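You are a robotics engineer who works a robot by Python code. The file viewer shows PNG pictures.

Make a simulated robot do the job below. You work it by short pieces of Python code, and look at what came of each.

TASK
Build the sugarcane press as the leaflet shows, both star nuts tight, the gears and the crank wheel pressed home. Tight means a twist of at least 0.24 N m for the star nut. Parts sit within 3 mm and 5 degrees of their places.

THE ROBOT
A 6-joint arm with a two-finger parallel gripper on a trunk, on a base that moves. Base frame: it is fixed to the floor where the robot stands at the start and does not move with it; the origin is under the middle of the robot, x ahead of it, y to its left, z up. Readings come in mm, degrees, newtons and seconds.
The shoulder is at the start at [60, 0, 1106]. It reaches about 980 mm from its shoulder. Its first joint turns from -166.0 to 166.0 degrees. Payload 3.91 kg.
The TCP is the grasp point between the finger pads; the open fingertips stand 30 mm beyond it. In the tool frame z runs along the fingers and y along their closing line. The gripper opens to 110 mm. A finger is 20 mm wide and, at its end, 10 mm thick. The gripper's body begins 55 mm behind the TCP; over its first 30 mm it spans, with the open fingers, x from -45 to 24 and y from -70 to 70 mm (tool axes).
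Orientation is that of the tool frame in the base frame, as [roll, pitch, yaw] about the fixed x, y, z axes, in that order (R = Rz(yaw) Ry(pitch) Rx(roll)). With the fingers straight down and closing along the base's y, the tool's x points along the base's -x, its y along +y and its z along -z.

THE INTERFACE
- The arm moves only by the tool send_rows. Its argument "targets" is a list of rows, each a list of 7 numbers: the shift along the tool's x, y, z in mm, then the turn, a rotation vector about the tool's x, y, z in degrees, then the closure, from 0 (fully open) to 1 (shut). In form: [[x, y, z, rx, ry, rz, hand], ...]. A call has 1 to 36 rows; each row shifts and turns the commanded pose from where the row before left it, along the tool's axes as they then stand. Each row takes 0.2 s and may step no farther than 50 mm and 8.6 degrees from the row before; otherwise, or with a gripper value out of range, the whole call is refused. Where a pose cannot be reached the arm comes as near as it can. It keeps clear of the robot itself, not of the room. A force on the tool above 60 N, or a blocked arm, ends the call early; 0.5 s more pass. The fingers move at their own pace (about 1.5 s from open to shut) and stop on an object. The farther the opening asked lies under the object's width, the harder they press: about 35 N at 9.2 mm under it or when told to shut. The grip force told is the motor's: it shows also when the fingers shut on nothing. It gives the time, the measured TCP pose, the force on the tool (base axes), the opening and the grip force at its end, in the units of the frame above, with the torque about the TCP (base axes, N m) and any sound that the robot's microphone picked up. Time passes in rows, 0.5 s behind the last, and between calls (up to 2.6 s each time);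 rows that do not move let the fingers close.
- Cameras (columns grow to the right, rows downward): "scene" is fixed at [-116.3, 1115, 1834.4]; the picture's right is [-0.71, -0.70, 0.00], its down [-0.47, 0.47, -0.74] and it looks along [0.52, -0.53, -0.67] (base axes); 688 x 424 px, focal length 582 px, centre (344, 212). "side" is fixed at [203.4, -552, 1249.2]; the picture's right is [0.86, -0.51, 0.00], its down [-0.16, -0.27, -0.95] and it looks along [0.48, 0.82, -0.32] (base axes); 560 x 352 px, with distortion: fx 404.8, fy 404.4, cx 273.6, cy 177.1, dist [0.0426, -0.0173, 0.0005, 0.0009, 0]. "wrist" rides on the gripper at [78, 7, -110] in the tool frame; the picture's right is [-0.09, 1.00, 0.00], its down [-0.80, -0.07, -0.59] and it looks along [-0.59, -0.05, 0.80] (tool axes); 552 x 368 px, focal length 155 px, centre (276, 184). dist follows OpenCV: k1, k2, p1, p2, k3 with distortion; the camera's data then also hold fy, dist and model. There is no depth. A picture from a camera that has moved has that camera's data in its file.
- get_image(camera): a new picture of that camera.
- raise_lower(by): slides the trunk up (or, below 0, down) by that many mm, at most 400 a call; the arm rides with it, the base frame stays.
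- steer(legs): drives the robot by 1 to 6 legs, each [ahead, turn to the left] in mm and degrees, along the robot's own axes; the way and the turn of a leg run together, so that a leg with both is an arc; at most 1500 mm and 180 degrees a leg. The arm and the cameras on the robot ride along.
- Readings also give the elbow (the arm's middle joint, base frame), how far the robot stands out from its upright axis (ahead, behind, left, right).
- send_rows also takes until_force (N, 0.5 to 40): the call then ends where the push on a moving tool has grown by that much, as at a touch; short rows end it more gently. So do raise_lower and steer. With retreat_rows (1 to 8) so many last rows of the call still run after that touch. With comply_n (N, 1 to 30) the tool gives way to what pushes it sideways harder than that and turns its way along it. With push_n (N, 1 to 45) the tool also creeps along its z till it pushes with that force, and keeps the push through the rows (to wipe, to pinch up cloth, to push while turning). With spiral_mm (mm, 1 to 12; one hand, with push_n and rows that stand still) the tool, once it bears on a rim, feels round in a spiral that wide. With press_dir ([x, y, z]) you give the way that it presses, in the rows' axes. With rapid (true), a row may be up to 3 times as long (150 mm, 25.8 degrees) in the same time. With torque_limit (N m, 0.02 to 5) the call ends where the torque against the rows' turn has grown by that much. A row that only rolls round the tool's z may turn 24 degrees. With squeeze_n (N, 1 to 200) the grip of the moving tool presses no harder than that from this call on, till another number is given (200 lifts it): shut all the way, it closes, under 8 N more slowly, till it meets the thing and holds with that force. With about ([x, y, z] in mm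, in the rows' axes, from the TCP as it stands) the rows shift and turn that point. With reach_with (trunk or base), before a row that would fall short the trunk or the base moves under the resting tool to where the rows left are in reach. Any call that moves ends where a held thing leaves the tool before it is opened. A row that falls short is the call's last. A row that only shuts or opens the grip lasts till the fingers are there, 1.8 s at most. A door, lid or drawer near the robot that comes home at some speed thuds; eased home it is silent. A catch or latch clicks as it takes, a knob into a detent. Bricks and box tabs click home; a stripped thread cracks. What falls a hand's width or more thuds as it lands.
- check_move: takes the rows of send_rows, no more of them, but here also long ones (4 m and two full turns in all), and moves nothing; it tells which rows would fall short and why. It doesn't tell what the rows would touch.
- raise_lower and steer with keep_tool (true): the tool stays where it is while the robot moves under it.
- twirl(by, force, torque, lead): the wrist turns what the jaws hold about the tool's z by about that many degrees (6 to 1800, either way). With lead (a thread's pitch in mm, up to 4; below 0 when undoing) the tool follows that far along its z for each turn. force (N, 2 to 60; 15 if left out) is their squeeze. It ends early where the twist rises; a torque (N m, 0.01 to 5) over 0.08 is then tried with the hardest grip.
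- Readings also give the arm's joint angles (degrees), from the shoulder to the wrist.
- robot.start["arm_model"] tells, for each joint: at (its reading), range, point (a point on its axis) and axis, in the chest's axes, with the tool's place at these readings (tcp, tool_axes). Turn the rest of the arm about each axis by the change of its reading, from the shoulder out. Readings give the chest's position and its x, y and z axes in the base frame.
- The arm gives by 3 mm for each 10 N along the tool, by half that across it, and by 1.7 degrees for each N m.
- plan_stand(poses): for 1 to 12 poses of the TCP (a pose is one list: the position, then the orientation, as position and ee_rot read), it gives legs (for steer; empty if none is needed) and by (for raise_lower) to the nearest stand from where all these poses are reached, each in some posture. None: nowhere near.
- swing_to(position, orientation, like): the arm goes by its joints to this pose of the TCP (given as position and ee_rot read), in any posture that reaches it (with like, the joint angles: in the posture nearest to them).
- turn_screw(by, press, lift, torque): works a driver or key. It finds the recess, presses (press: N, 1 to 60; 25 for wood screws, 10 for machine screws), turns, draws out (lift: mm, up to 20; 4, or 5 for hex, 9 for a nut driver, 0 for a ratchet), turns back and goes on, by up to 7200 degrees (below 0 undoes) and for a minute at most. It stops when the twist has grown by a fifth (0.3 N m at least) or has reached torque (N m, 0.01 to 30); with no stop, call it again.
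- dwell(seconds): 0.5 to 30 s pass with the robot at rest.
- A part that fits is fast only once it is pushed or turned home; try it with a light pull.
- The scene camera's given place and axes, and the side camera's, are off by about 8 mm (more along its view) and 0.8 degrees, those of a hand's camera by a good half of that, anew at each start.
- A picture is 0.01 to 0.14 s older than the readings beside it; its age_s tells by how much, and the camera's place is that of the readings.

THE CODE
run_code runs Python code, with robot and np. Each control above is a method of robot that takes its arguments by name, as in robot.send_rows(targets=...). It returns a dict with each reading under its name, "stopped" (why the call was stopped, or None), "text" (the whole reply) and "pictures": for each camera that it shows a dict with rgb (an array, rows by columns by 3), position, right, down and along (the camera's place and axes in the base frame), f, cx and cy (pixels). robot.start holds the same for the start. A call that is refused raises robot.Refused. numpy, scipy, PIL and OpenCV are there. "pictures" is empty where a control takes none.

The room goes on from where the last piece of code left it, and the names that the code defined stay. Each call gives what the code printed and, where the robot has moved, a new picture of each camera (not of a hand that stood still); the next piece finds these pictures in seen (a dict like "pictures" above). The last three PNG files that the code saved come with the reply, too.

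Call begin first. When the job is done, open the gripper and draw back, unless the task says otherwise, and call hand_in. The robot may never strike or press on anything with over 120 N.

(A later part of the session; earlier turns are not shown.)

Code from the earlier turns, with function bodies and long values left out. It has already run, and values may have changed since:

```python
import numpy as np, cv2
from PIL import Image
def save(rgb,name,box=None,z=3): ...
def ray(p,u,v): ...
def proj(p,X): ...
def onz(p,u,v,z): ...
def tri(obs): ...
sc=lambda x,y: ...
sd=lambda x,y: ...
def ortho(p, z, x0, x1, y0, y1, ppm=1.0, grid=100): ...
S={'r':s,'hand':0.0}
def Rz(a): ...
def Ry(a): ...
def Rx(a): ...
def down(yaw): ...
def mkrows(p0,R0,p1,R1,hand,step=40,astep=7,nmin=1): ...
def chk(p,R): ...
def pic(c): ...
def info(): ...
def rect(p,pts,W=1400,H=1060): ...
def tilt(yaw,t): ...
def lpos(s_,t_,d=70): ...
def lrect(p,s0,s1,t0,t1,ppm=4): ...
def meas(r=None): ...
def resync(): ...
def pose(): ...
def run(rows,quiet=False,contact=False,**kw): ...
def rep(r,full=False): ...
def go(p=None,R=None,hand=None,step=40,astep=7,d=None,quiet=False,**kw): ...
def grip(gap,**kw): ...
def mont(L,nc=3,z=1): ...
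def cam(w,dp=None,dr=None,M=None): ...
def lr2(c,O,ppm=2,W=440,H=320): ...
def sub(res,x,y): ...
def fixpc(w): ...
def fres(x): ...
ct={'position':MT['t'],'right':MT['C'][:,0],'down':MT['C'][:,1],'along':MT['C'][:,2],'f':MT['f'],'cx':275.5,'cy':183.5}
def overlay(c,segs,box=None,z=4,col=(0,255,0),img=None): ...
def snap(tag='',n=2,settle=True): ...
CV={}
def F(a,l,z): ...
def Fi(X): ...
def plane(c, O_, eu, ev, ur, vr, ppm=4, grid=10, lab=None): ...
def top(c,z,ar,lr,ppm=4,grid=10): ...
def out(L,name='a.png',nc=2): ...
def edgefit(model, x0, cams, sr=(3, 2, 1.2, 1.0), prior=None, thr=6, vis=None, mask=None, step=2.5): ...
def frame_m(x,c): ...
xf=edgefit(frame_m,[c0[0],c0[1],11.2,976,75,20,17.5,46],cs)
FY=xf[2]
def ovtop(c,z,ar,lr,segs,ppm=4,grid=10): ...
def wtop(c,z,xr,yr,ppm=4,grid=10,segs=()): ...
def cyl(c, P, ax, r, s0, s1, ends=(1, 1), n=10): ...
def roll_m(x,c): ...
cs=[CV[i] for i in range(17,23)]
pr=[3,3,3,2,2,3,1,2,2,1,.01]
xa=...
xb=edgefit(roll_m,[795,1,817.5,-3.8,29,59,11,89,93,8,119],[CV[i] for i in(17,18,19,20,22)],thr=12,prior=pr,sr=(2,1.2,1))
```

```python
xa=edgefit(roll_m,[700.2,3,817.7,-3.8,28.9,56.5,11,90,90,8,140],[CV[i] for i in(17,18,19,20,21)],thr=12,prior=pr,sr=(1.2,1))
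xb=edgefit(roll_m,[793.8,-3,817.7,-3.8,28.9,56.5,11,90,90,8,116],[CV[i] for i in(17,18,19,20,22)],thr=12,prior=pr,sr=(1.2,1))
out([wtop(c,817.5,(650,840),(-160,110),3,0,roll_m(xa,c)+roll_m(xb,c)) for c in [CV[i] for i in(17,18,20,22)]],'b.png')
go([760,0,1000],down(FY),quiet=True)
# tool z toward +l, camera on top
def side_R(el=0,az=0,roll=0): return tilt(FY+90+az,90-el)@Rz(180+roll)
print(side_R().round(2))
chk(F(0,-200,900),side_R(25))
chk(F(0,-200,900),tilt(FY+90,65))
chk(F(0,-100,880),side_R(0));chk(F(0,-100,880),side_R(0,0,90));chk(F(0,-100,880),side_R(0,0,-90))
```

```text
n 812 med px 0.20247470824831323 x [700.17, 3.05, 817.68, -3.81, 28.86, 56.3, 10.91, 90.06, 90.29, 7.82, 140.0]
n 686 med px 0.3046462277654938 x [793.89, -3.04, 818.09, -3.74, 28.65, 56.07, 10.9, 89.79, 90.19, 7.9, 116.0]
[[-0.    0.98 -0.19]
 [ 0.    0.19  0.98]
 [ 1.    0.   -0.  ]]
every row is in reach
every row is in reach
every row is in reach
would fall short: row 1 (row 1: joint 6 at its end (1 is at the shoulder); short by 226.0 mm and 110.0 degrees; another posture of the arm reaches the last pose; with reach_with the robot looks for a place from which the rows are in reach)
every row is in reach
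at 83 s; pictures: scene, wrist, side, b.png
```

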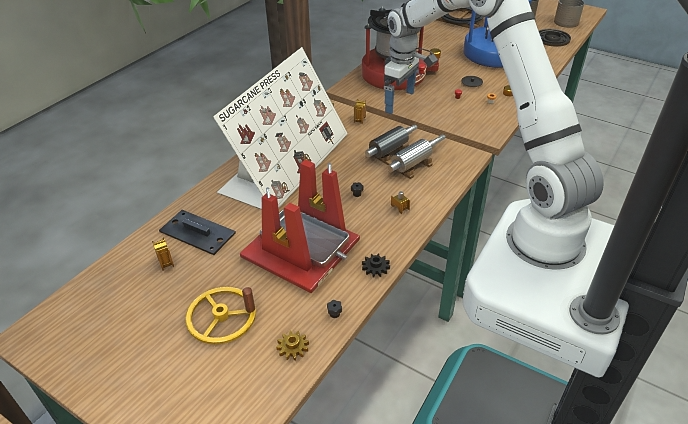

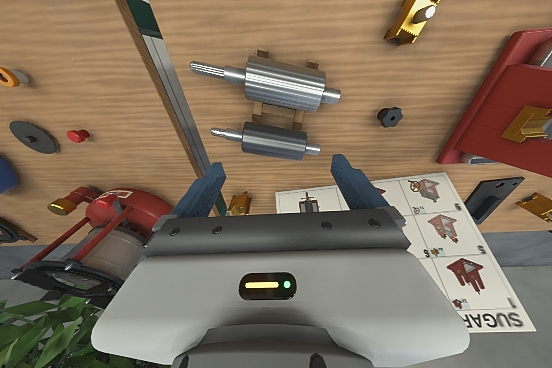

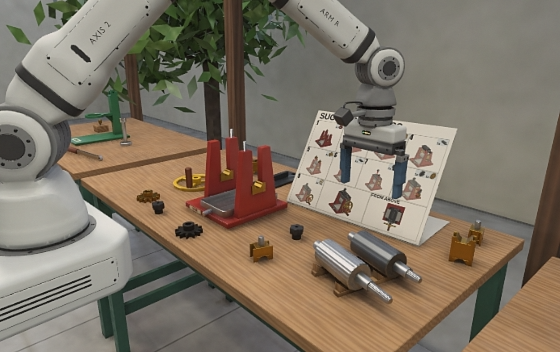

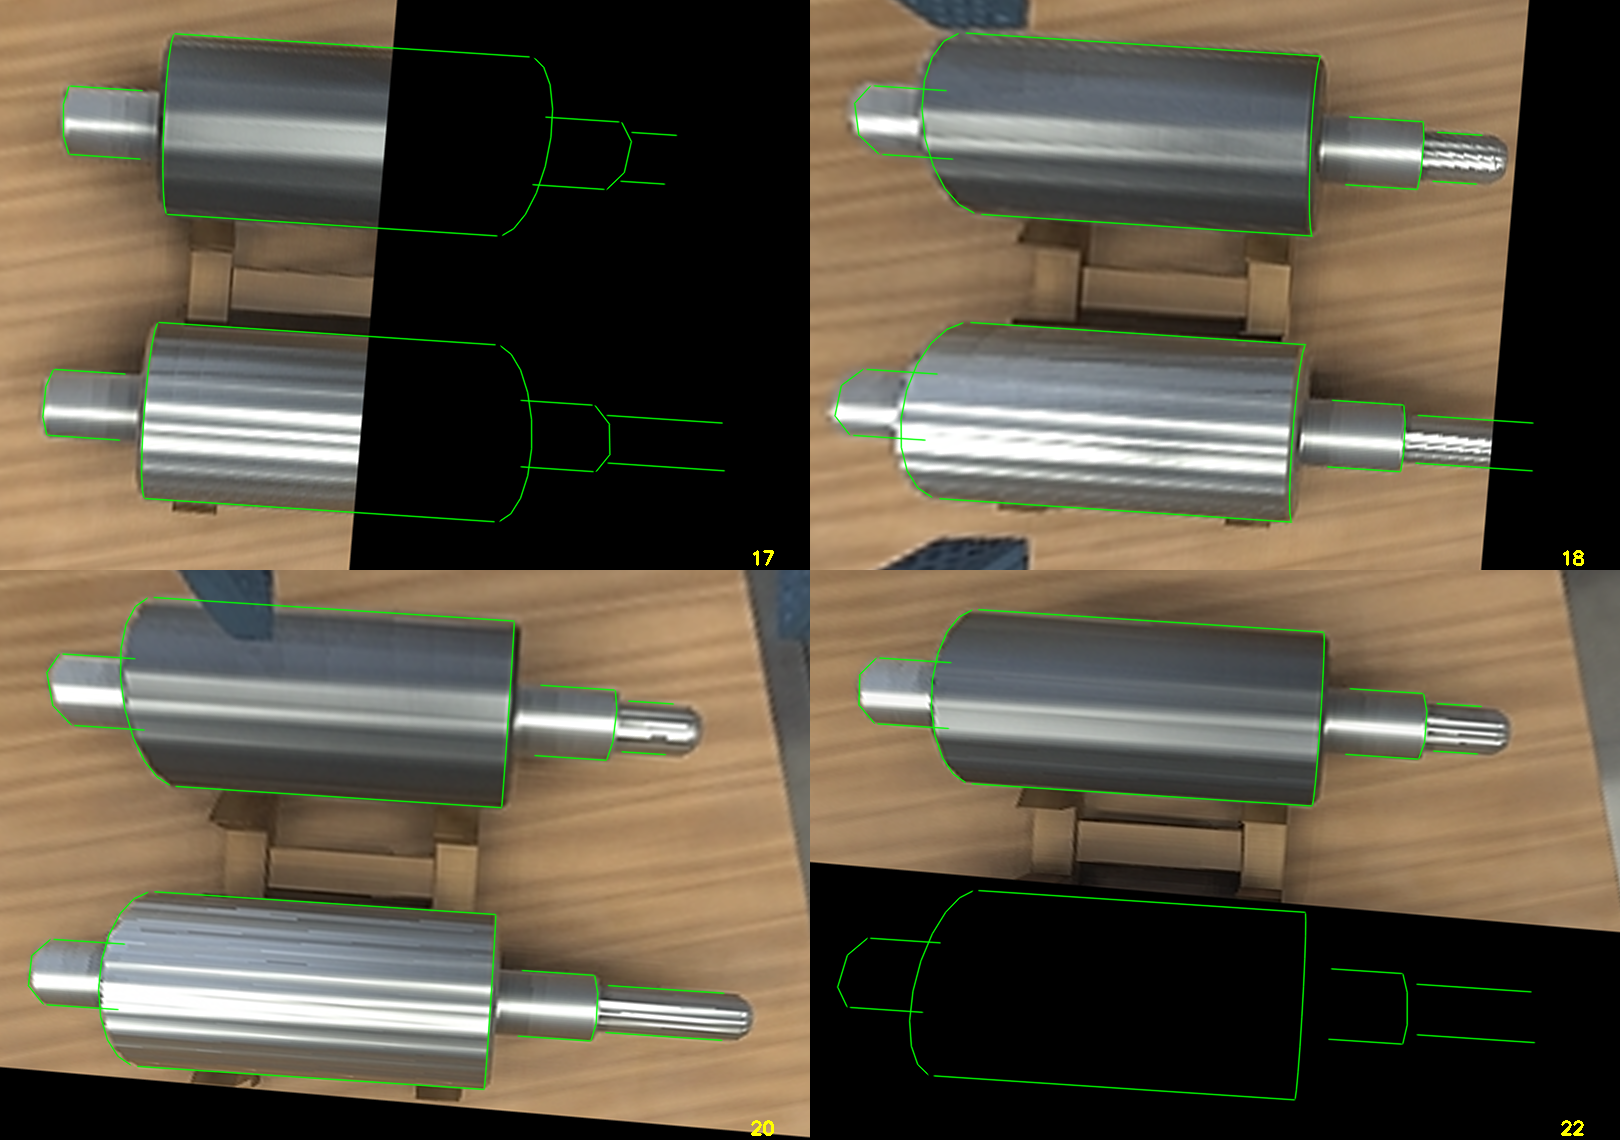

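```python
go(F(0,-230,1000),side_R(40),quiet=True);info()
go(F(0,-150,895),side_R(15));info()
c1=snap('Fs')
go(F(-50,-150,895),side_R(15,-15));
c2=snap('Fs')
def sidev(c,l,ar,zr,ppm=4,grid=10,segs=()):
    # seen from the gear side: right = +a
    im=plane(c,F(0,l,0),Rz(FY)[:,0],[0,0,1],ar,zr,ppm,grid)
    o=Fi(c['position'])
    for sg in segs:
        sg=Fi(np.atleast_2d(np.array(sg,float)));Y=o+(sg-o)*((l-o[1])/(sg[:,1]-o[1]))[:,None]
        q=np.c_[(Y[:,0]-ar[0])*ppm,(zr[1]-Y[:,2])*ppm]
        if len(q)==1: cv2.drawMarker(im,tuple(int(round(t)) for t in q[0]),(0,255,0),cv2.MARKER_CROSS,9,1)
        else: cv2.polylines(im,[(q*16).round().astype(np.int32)],False,(0,255,0),1,cv2.LINE_AA,4)
    return im
out([sidev(c,-84,(-80,80),(820,1020),5) for c in(c1,c2)])
```

```text
{'joint angles': [25.1, 42.4, 0.0, 94.2, 47.0, 74.7, 40.9], 'elbow': [487.3, 123.7, 1375.0], 'trunk travel left (down, up)': [-531.0, 79.0], 'robot x, y, heading': [135.5, 173.4, 13.3], 'chest position': [136.0, 171.5, 1105.2], 'stands out': [661.0, 260.0, 263.0, 310.0]}
t 87.9 pos [714.9, 296.1, 895.5] rot [179.5, -75.3, 101.4] F [0.2, -0.5, -0.1] T [-0.01, 0.0, -0.03] gap 110.0 gf 0.0 | stop: None
{'joint angles': [21.6, 61.2, 0.0, 92.9, 66.4, 84.7, 24.4], 'elbow': [557.9, 130.9, 1262.7], 'trunk travel left (down, up)': [-531.0, 79.0], 'robot x, y, heading': [135.5, 173.4, 13.3], 'chest position': [135.3, 171.4, 1105.3], 'stands out': [663.0, 260.0, 263.0, 263.0]}
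t 89.3 pos [666.8, 287.4, 895.7] rot [179.6, -74.5, 85.7] F [-0.3, -0.6, 0.6] T [-0.01, 0.01, -0.03] gap 110.0 gf 0.0 | stop: None
at 90 s; pictures: scene, wrist, side, a.png
```

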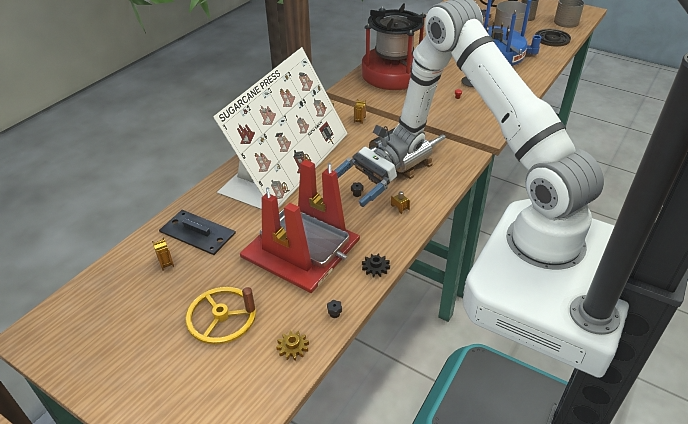

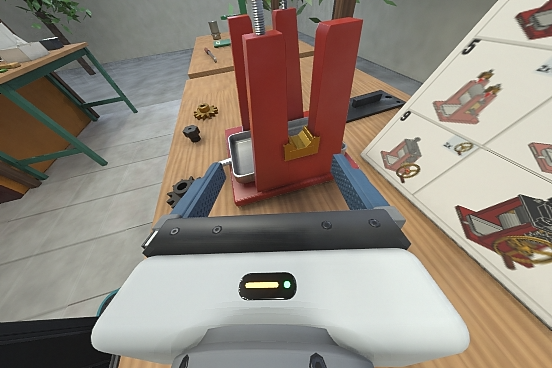

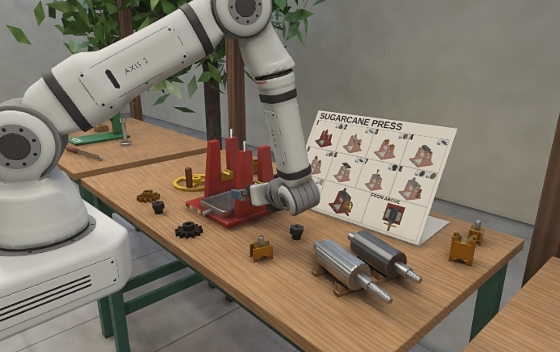

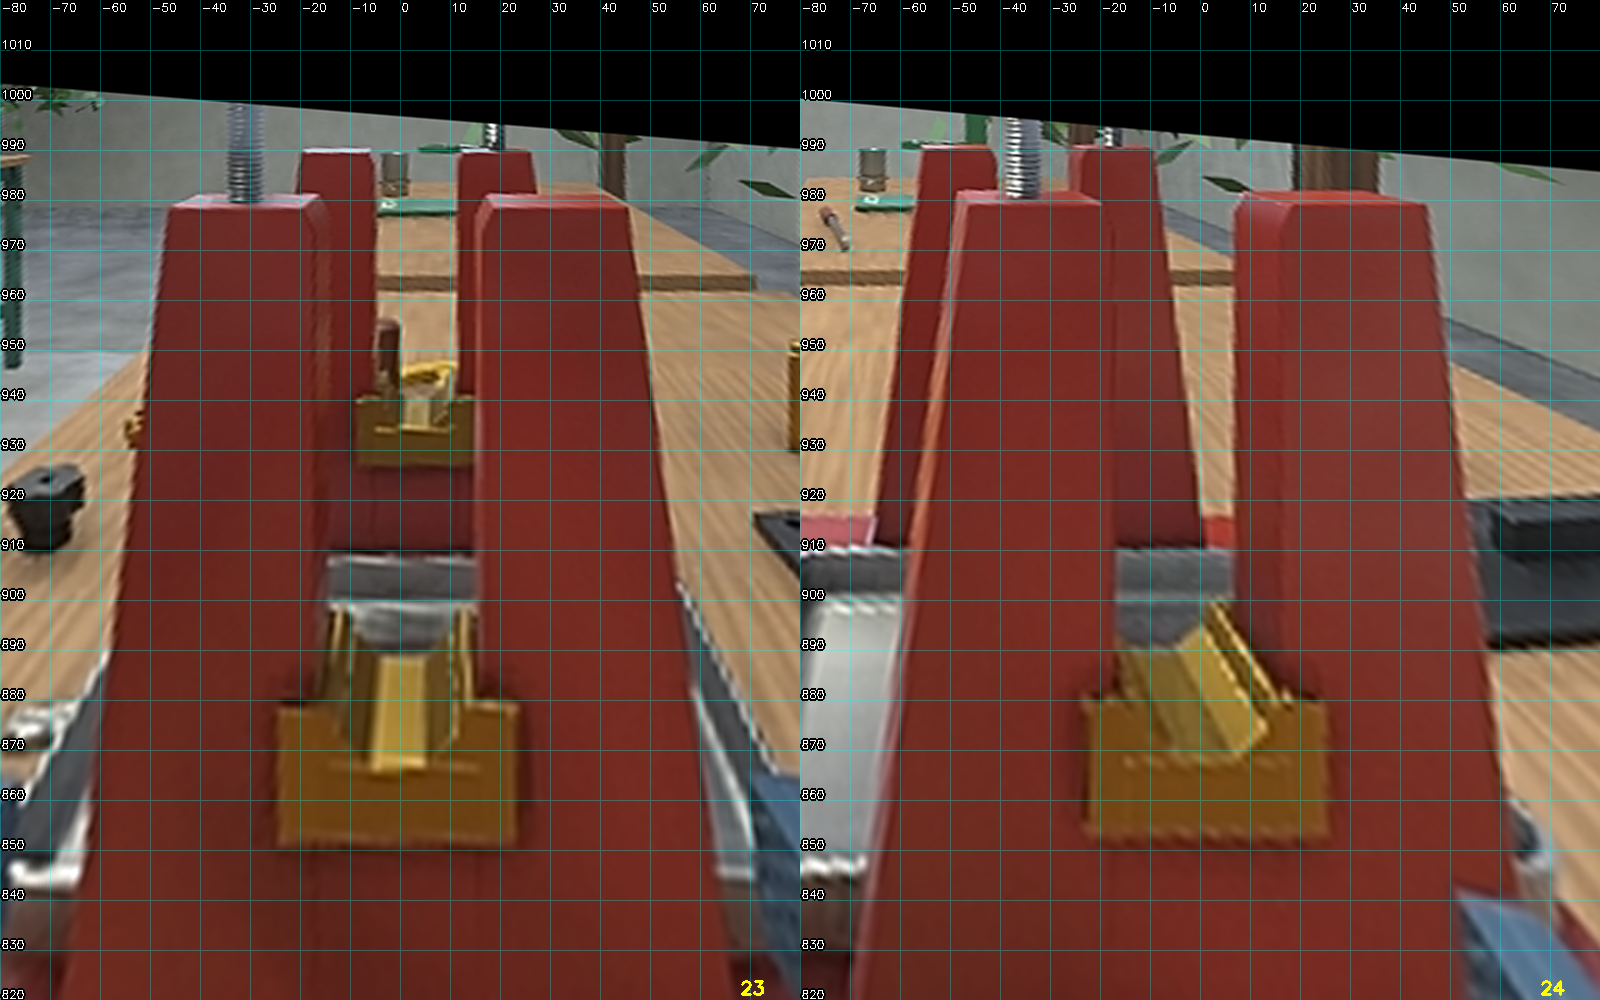

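```python
go(F(0,-230,1000),side_R(40),quiet=True)
go([560,-60,1060],down(-36),quiet=True)
robot.dwell(seconds=.5)
sp=pic('side');p,R=pose()
i1=plane(sp,p,R[:,0],-R[:,2],(140,-100),(-40,240),3.5,10,'x')
go(None,down(54),quiet=True);robot.dwell(seconds=.5)
sp=pic('side');p,R=pose()
i2=plane(sp,p+R[:,0]*80,R[:,1],-R[:,2],(120,-120),(-40,240),3.5,10,'y')
out([i1,i2]);info()
```

```text
{'joint angles': [46.9, 14.8, 0.0, 116.9, 0.1, 48.2, -87.7], 'elbow': [308.5, 110.4, 1482.5], 'trunk travel left (down, up)': [-531.0, 79.0], 'robot x, y, heading': [135.5, 173.4, 13.3], 'chest position': [135.7, 171.5, 1105.2], 'stands out': [419.0, 260.0, 263.0, 390.0]}
at 98 s; pictures: scene, wrist, side, a.png
```

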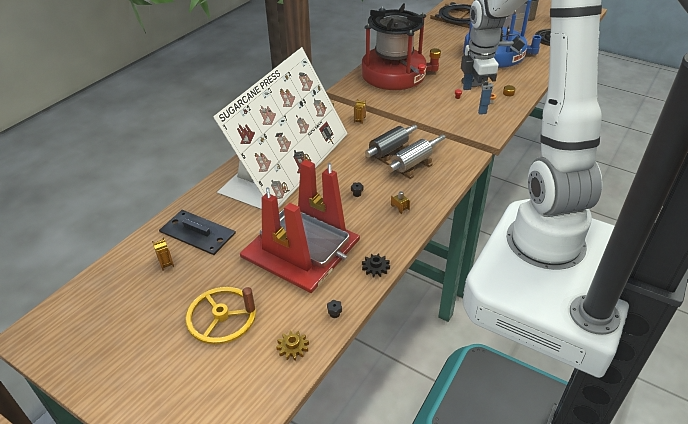

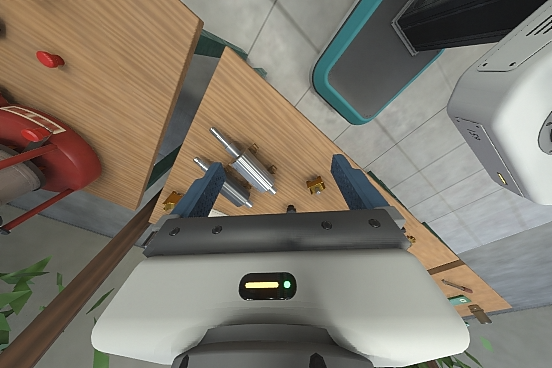

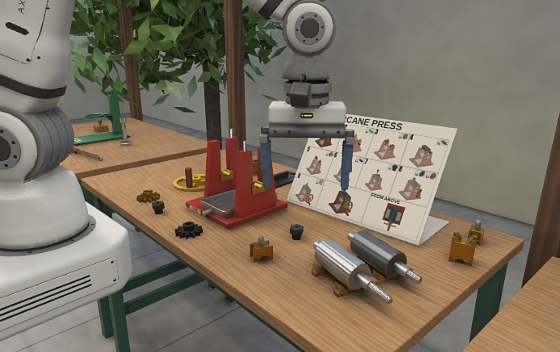

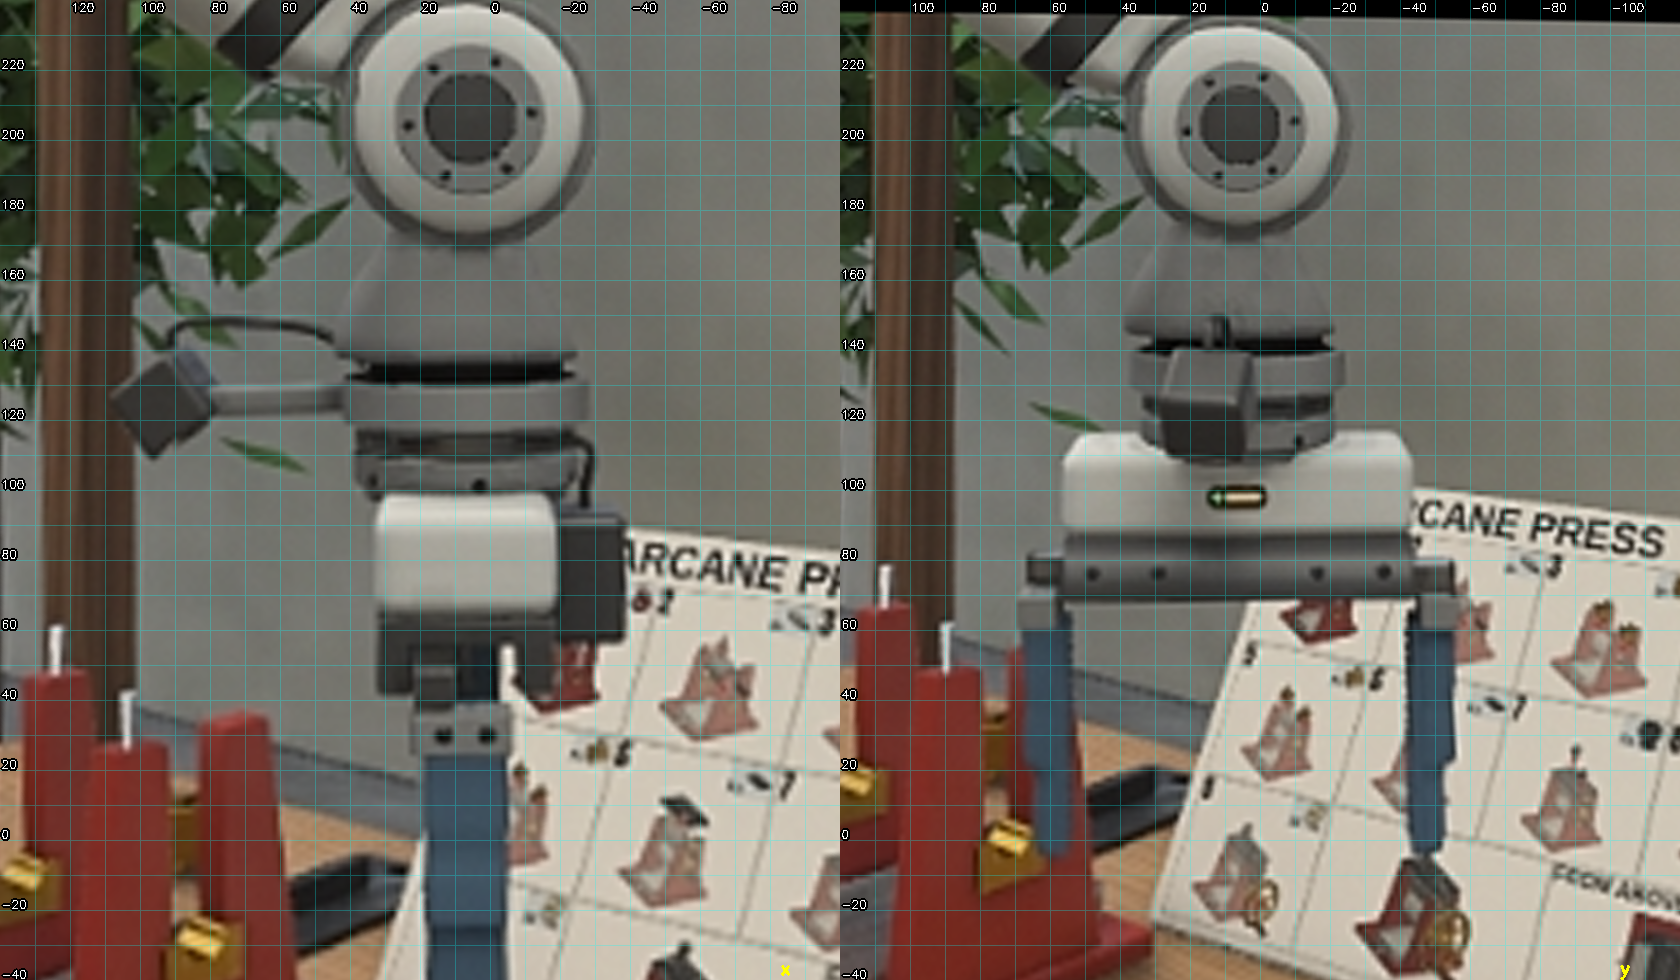

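```python
RA=np.array(xa[:3]);ya=xa[3];RB=np.array(xb[:3]);yb=xb[3]
gA=RA+Rz(ya)@[0,-3,14]
go(gA+[0,0,110],down(90+ya),hand=1-78/110,quiet=True)
go(gA+[0,0,50],down(90+ya))
c=snap('gA')
Image.fromarray(overlay(c,roll_m(xa,c)+roll_m(xb,c),(130,0,430,240),4)).save('a.png')
go(gA,down(90+ya),step=10,until_force=8)
```

```text
t 100.6 pos [698.8, -0.2, 882.5] rot [-179.8, 0.0, -93.7] F [0.3, -0.1, 0.1] T [0.0, -0.06, 0.04] gap 78.1 gf 0.0 | stop: None
t 103.6 pos [699.2, 0.4, 832.4] rot [-179.8, 0.0, -93.7] F [-0.1, 1.0, 0.3] T [0.03, 0.03, -0.02] gap 78.1 gf 0.0 | stop: None
at 104 s; pictures: scene, wrist, side, a.png
```

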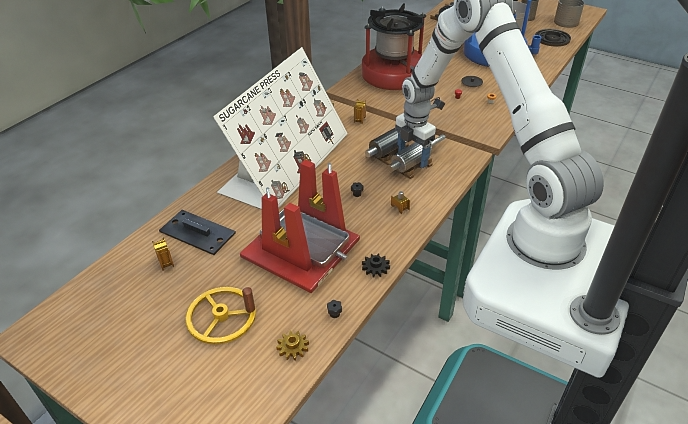

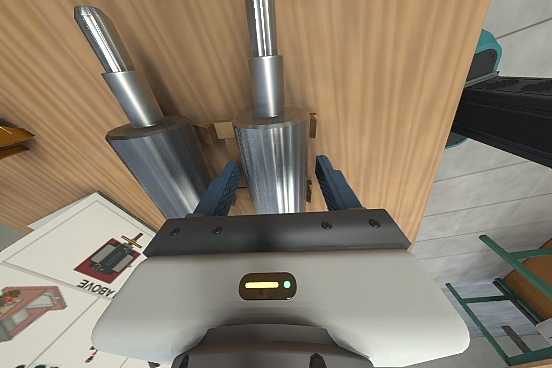

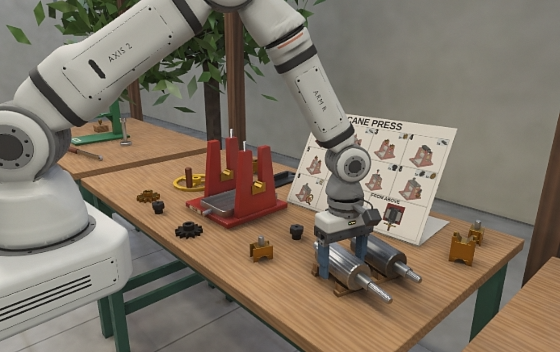

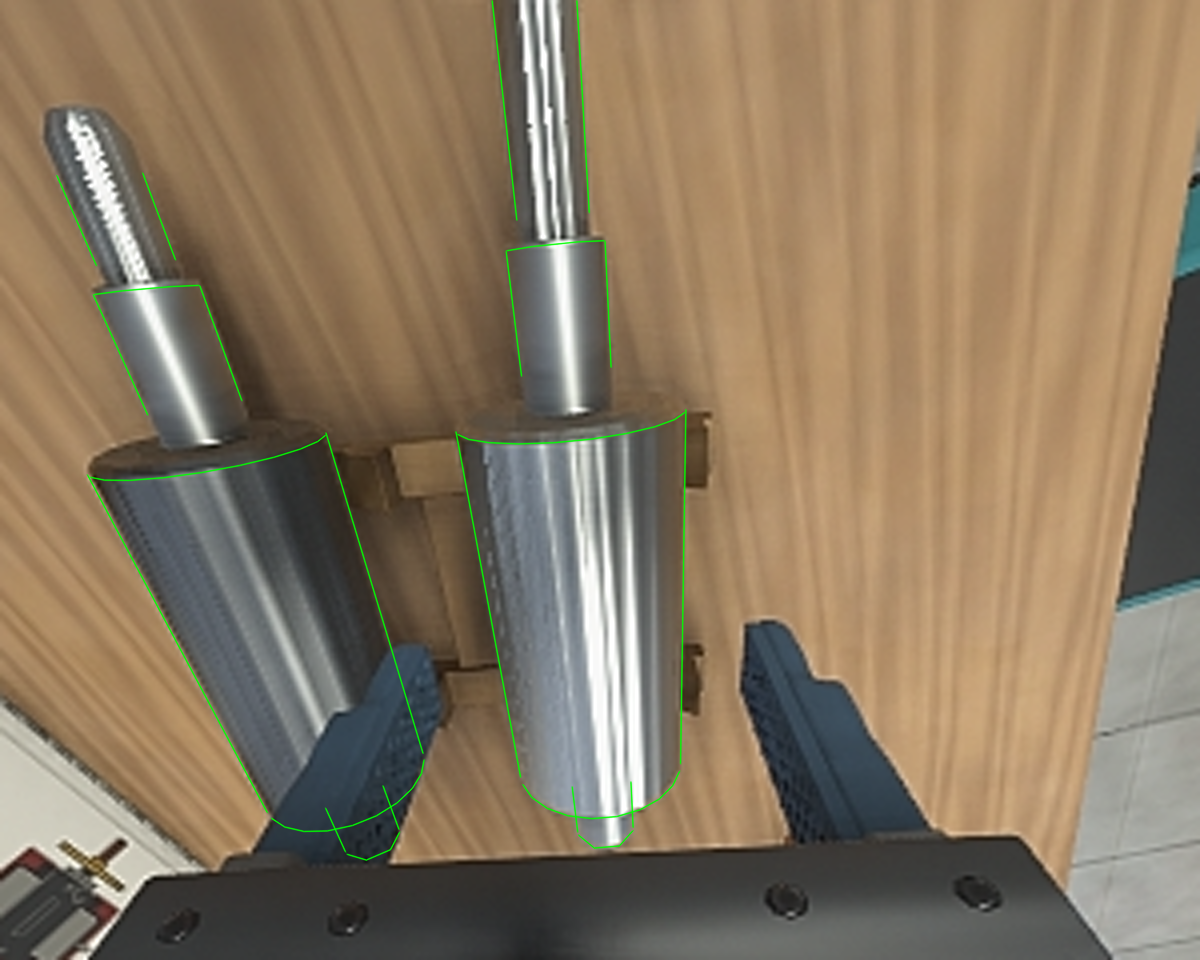

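```python
c0_=snap('preA')
grip(0)
go(d=[0,0,20],step=5)
rep(robot.dwell(seconds=1))
c=snap('heldA')
def toolcam(c):
    d=dict(ct);d['rgb']=c['rgb'];d['i']=c.get('i','');return d
def held_roll(x,c):
    ox,oy,oz,ry,rz=x;ax=Rz(rz)@Ry(ry)@np.array([-1.,0,0]);P=[ox,oy,oz]
    return cyl(c,P,ax,28.85,-56.3,25,(1,0))+cyl(c,P,ax,10.9,-90.2,-66,(1,0),4)+cyl(c,P,ax,7.85,-112,-95,(0,0))
xh=edgefit(held_roll,[-3,0,14,0,0],[toolcam(c)],thr=12,prior=[3,3,3,3,3])
Image.fromarray(overlay(toolcam(c),held_roll(xh,ct),(130,0,430,240),4)).save('a.png')
```

```text
t 105.9 pos [699.5, 0.6, 832.3] rot [179.9, 0.1, -94.1] F [-0.2, 0.1, 0.7] T [-0.03, 0.07, 0.0] gap 57.3 gf 35.1 | stop: None
   > mean force: [-0.04, -0.23, 0.19]
t 107.4 pos [700.2, -0.4, 852.5] rot [-180.0, 0.1, -94.1] F [1.4, -0.4, -15.3] T [-0.02, -0.01, 0.0] gap 57.3 gf 34.9 | stop: None
t 108.4 pos [700.3, -0.5, 852.2] rot [-180.0, 0.1, -94.1] F [-0.3, -0.1, -14.4] T [0.01, 0.03, -0.03] gap 57.3 gf 35.2 | stop: None
   > mean force: [-0.11, 0.17, -15.0]
n 110 med px 0.20731025057650376 x [-2.44, 0.5, 17.74, 3.06, -0.58]
at 109 s; pictures: scene, wrist, side, a.png
```

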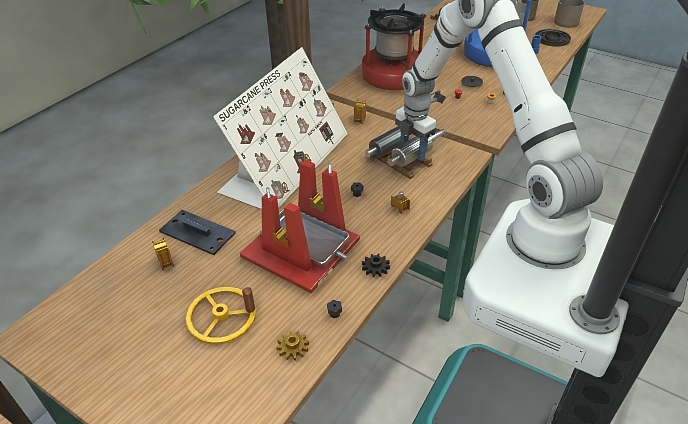

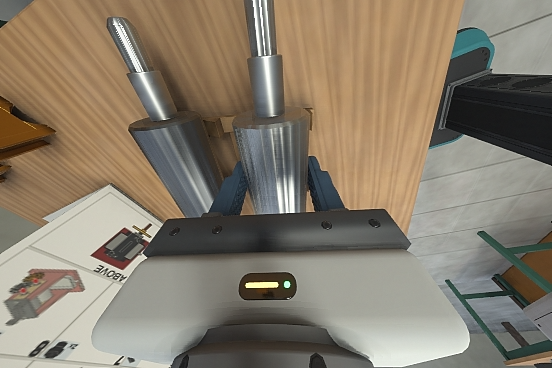

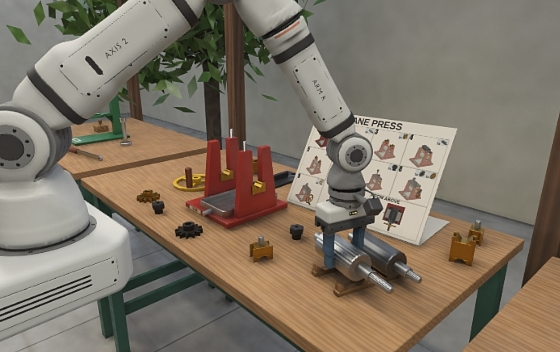

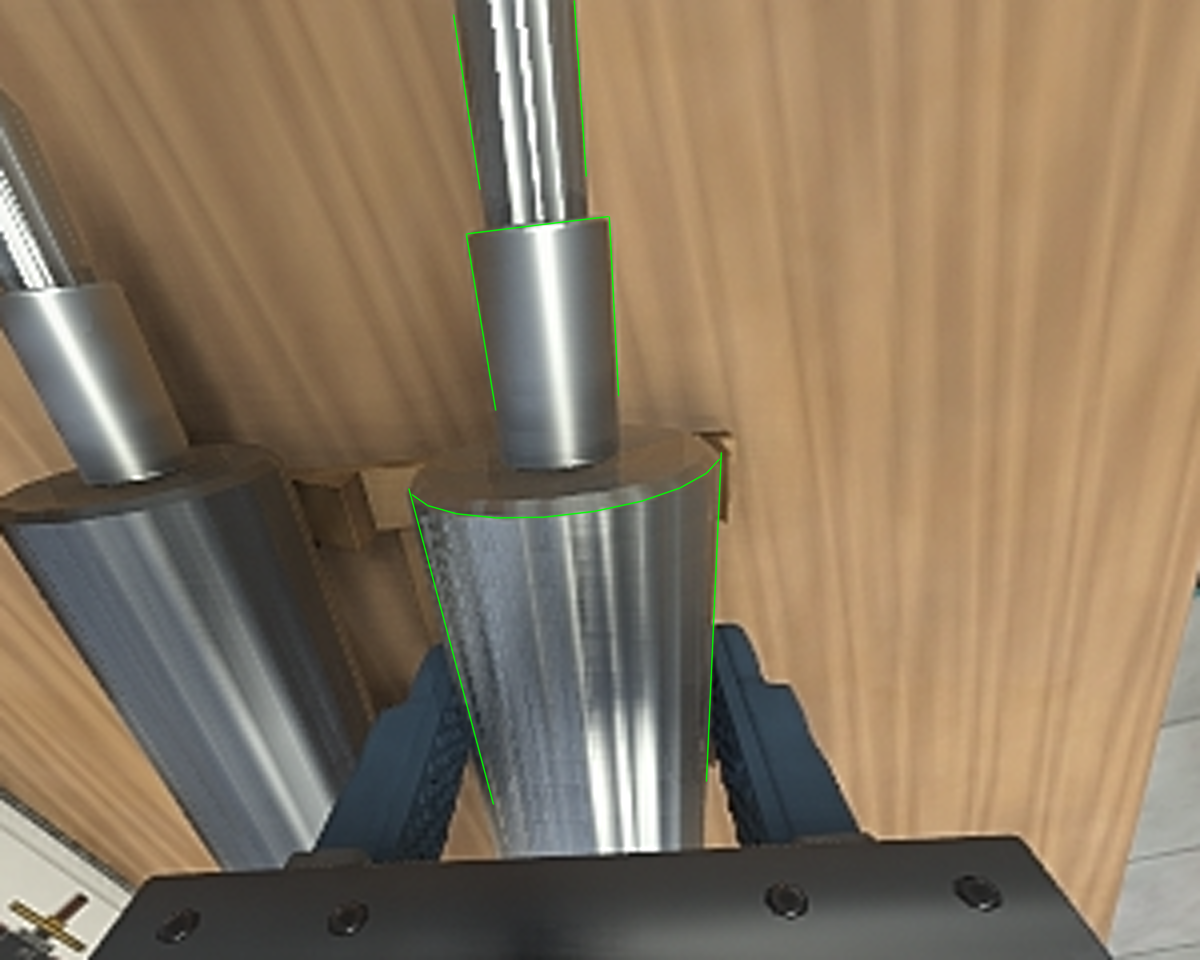

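```python
go([700,0,1070],None,step=20,quiet=True)
go(F(0,-2.7,1070),down(FY+90),step=20,astep=3,quiet=True)
go(F(0,-2.7,1015),down(FY+90),step=8)
c=snap('A over')
xh2=edgefit(held_roll,xh,[toolcam(c)],thr=12,prior=[3,3,3,3,3])
Image.fromarray(overlay(c,frame_m(xf,0)+roll_m([*F(0,0,1001),FY,*xa[4:]],c),(130,0,430,240),4)).save('a.png')
```

```text
(off by [-3.5 -0.5  1.5] )
t 119.8 pos [690.5, 442.6, 1013.8] rot [179.9, 0.0, -79.3] F [0.1, 0.7, -14.8] T [0.0, 0.04, 0.03] gap 57.0 gf 33.6 | stop: None
n 113 med px 0.19607114764069905 x [-2.96, -0.17, 15.93, 1.16, -0.11]
at 120 s; pictures: scene, wrist, side, a.png
```

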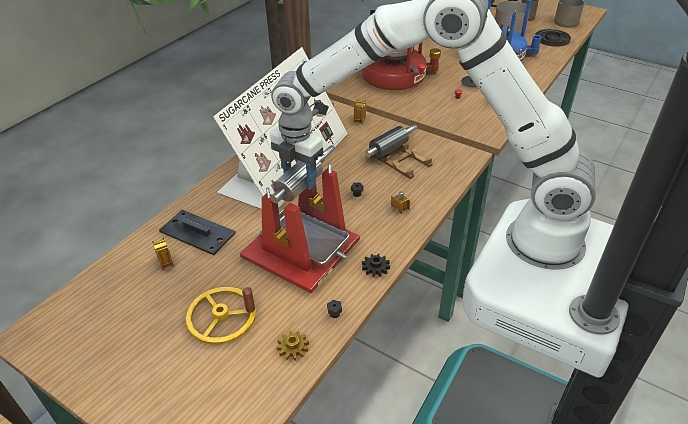

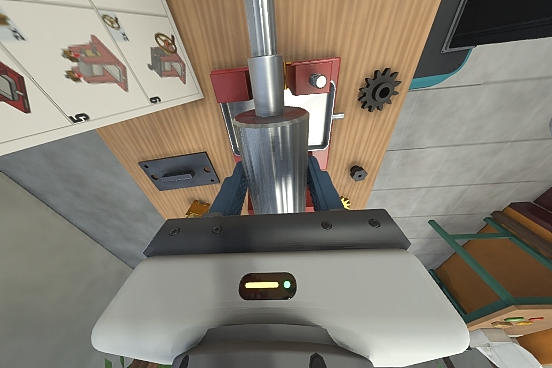

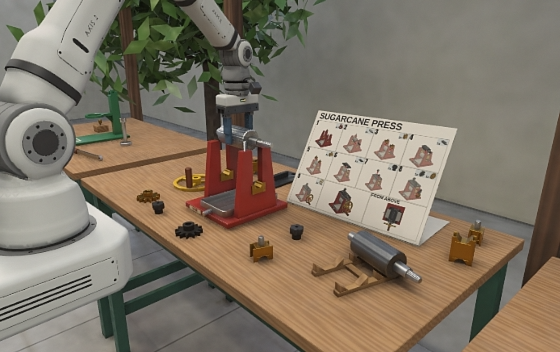

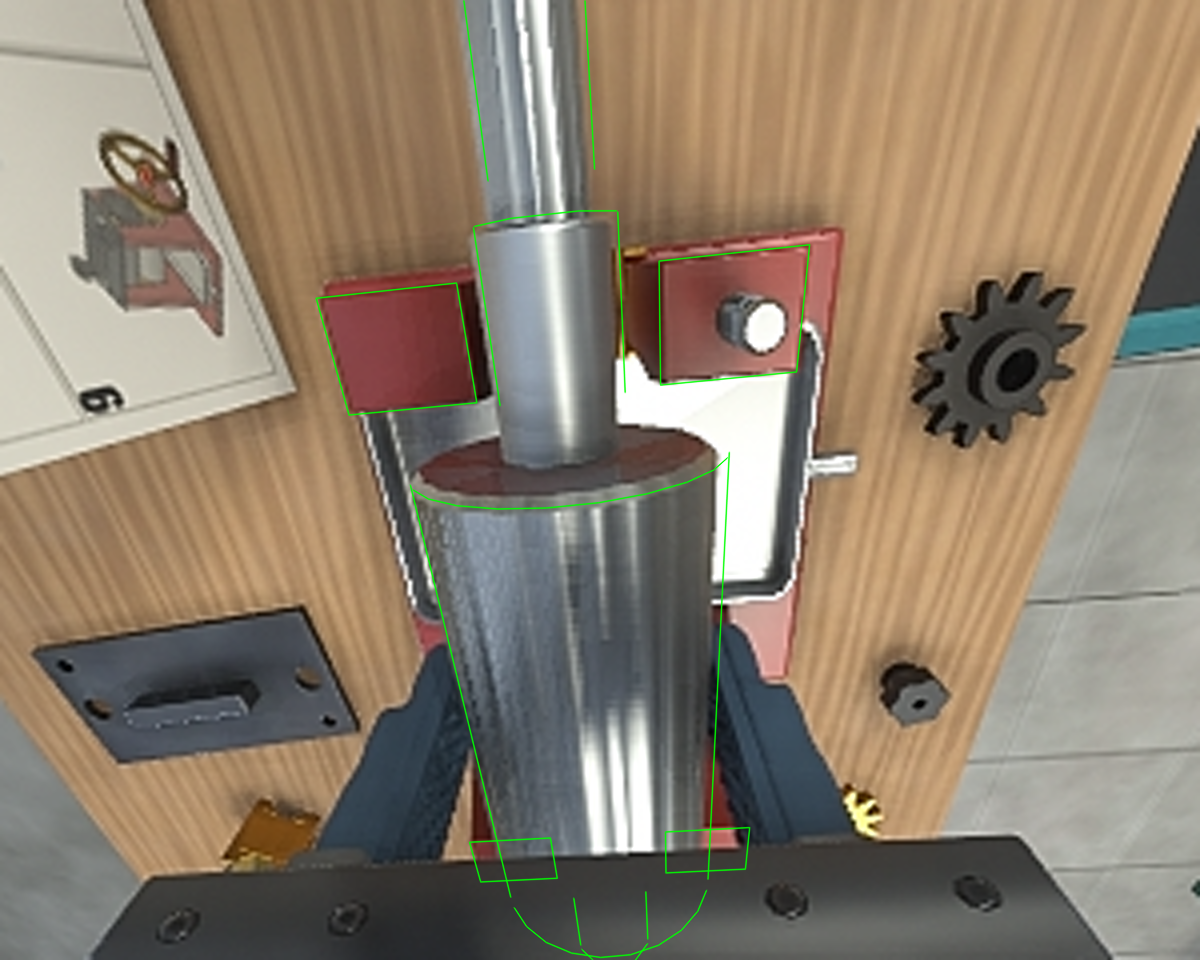

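```python
print(Fi(c['tcp']),Fi(S['p']))
S['p']=c['tcp'].copy();S['P']=.15
go(F(0,-2.7,990),down(FY+90),step=5,until_force=5)
r=go(F(0,-2.7,910),down(FY+90),step=5,until_force=5)
print(Fi(S['p']))
if not r['stopped']:
    r=go(F(0,-2.7,888),down(FY+90),step=1,until_force=8)
    print(Fi(S['p']))
rep(robot.dwell(seconds=.6))
```

```text
[   1.19712675   -2.16993281 1013.79056593] [ 9.97118148e-01 -1.87363368e+00  1.01435181e+03]
t 121.9 pos [689.1, 440.5, 989.5] rot [179.9, 0.0, -79.3] F [0.5, 0.0, -14.5] T [0.0, 0.01, 0.0] gap 57.0 gf 33.0 | stop: None
t 125.7 pos [690.0, 441.4, 910.1] rot [-179.7, 0.2, -78.9] F [0.4, 0.6, -14.5] T [0.03, 0.03, -0.02] gap 57.0 gf 33.1 | stop: None
[ 4.37531642e-01 -2.52741668e+00  9.10038751e+02]
t 129.4 pos [689.3, 439.6, 898.0] rot [-179.9, 0.3, -79.2] F [-0.3, 1.2, -13.5] T [0.13, 0.05, 0.05] gap 57.0 gf 33.7 | stop: stopped in row 16: the force on the tool changed by as much as was asked; the commanded pose now lies on the row's line, as far along as the tool got
[ 1.02905377e-01 -3.89076136e+00  8.98000000e+02]
t 130.0 pos [689.5, 439.7, 898.1] rot [-179.9, 0.2, -79.2] F [-3.0, -2.2, -13.6] T [0.01, 0.04, 0.05] gap 57.0 gf 33.1 | stop: None
   > mean force: [-0.67, -0.42, -13.1]
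at 130 s; pictures: scene, wrist, side
```

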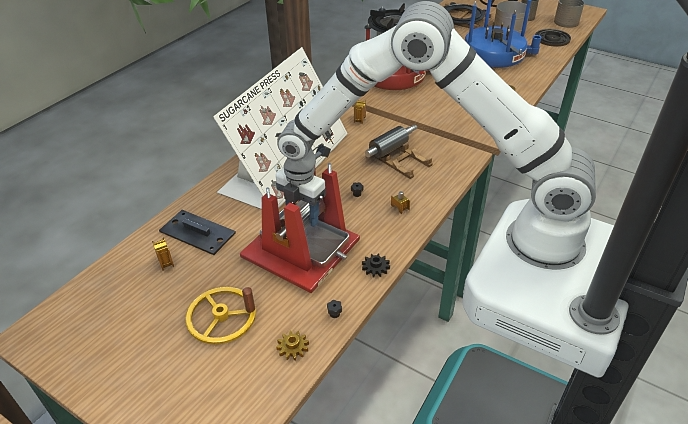

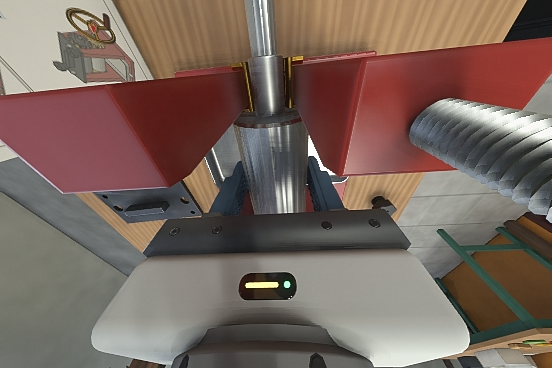

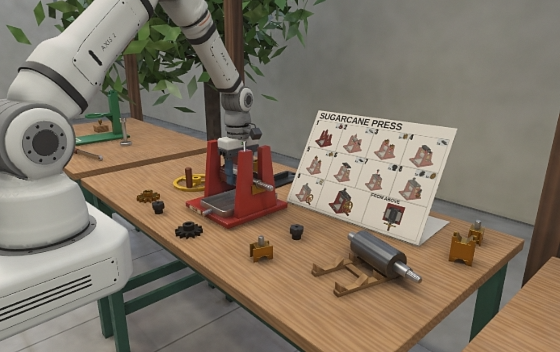

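```python
for i in range(3):
    go(d=[0,0,-1],contact=True,quiet=True); r=rep(robot.dwell(seconds=.5))
    if r['ft_force'][2]>-4: break
c=snap('A set')
Image.fromarray(overlay(c,roll_m([*F(0,0,882),FY,*xa[4:]],c),(180,0,380,160),6)).save('a.png')
grip(76);resync()
go(d=[0,0,30],step=10,until_force=6)
go(F(0,0,1070),down(FY+90),quiet=True)
cA1=snap('A in')
go(F(60,0,1070),down(FY),quiet=True)
cA2=snap('A in')
def roll_f(x,c): 
    a,l,z,yw=x
    return roll_m([*F(a,l,z),FY+yw,*xa[4:]],c)
xr=edgefit(roll_f,[0,0,882,0],[cA1,cA2],thr=12,prior=[3,3,3,2])
out([ovtop(c,882,(-60,60),(-150,110),roll_f(xr,c),5,0) for c in(cA1,cA2)],'b.png',1)
```

```text
t 130.8 pos [689.5, 439.8, 898.1] rot [-179.9, 0.3, -79.3] F [-2.0, -1.0, -10.4] T [-0.21, 0.02, -0.1] gap 57.0 gf 32.8 | stop: None
   > mean force: [-2.7, -1.11, -11.06]
t 131.7 pos [689.5, 439.8, 898.1] rot [-179.9, 0.3, -79.3] F [-3.2, -1.5, -9.0] T [0.21, 0.09, 0.13] gap 57.0 gf 32.9 | stop: None
   > mean force: [-2.61, -1.62, -8.46]
t 132.6 pos [689.5, 439.8, 898.1] rot [-179.9, 0.3, -79.3] F [-3.0, -2.8, -6.5] T [-0.22, -0.01, -0.12] gap 57.0 gf 33.2 | stop: None
   > mean force: [-2.85, -1.87, -6.62]
t 135.5 pos [690.4, 440.6, 898.3] rot [-179.9, 0.3, -79.2] F [-0.2, 0.3, 0.3] T [0.01, -0.05, 0.01] gap 76.0 gf 0.2 | stop: None
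   > mean force: [-0.04, 0.02, -1.79]
  (off by [1.1 1.  3.3] )
t 137.3 pos [690.0, 441.4, 924.4] rot [-179.9, 0.3, -79.2] F [-1.1, 0.5, 1.1] T [-0.02, 0.0, 0.01] gap 76.0 gf 0.1 | stop: None
  (off by [-0.4  0.8 -3.9] )
n 410 med px 0.20423236319055643 x [1.22, 0.47, 883.21, -0.19]
at 143 s; pictures: scene, wrist, side, a.png, b.png
```

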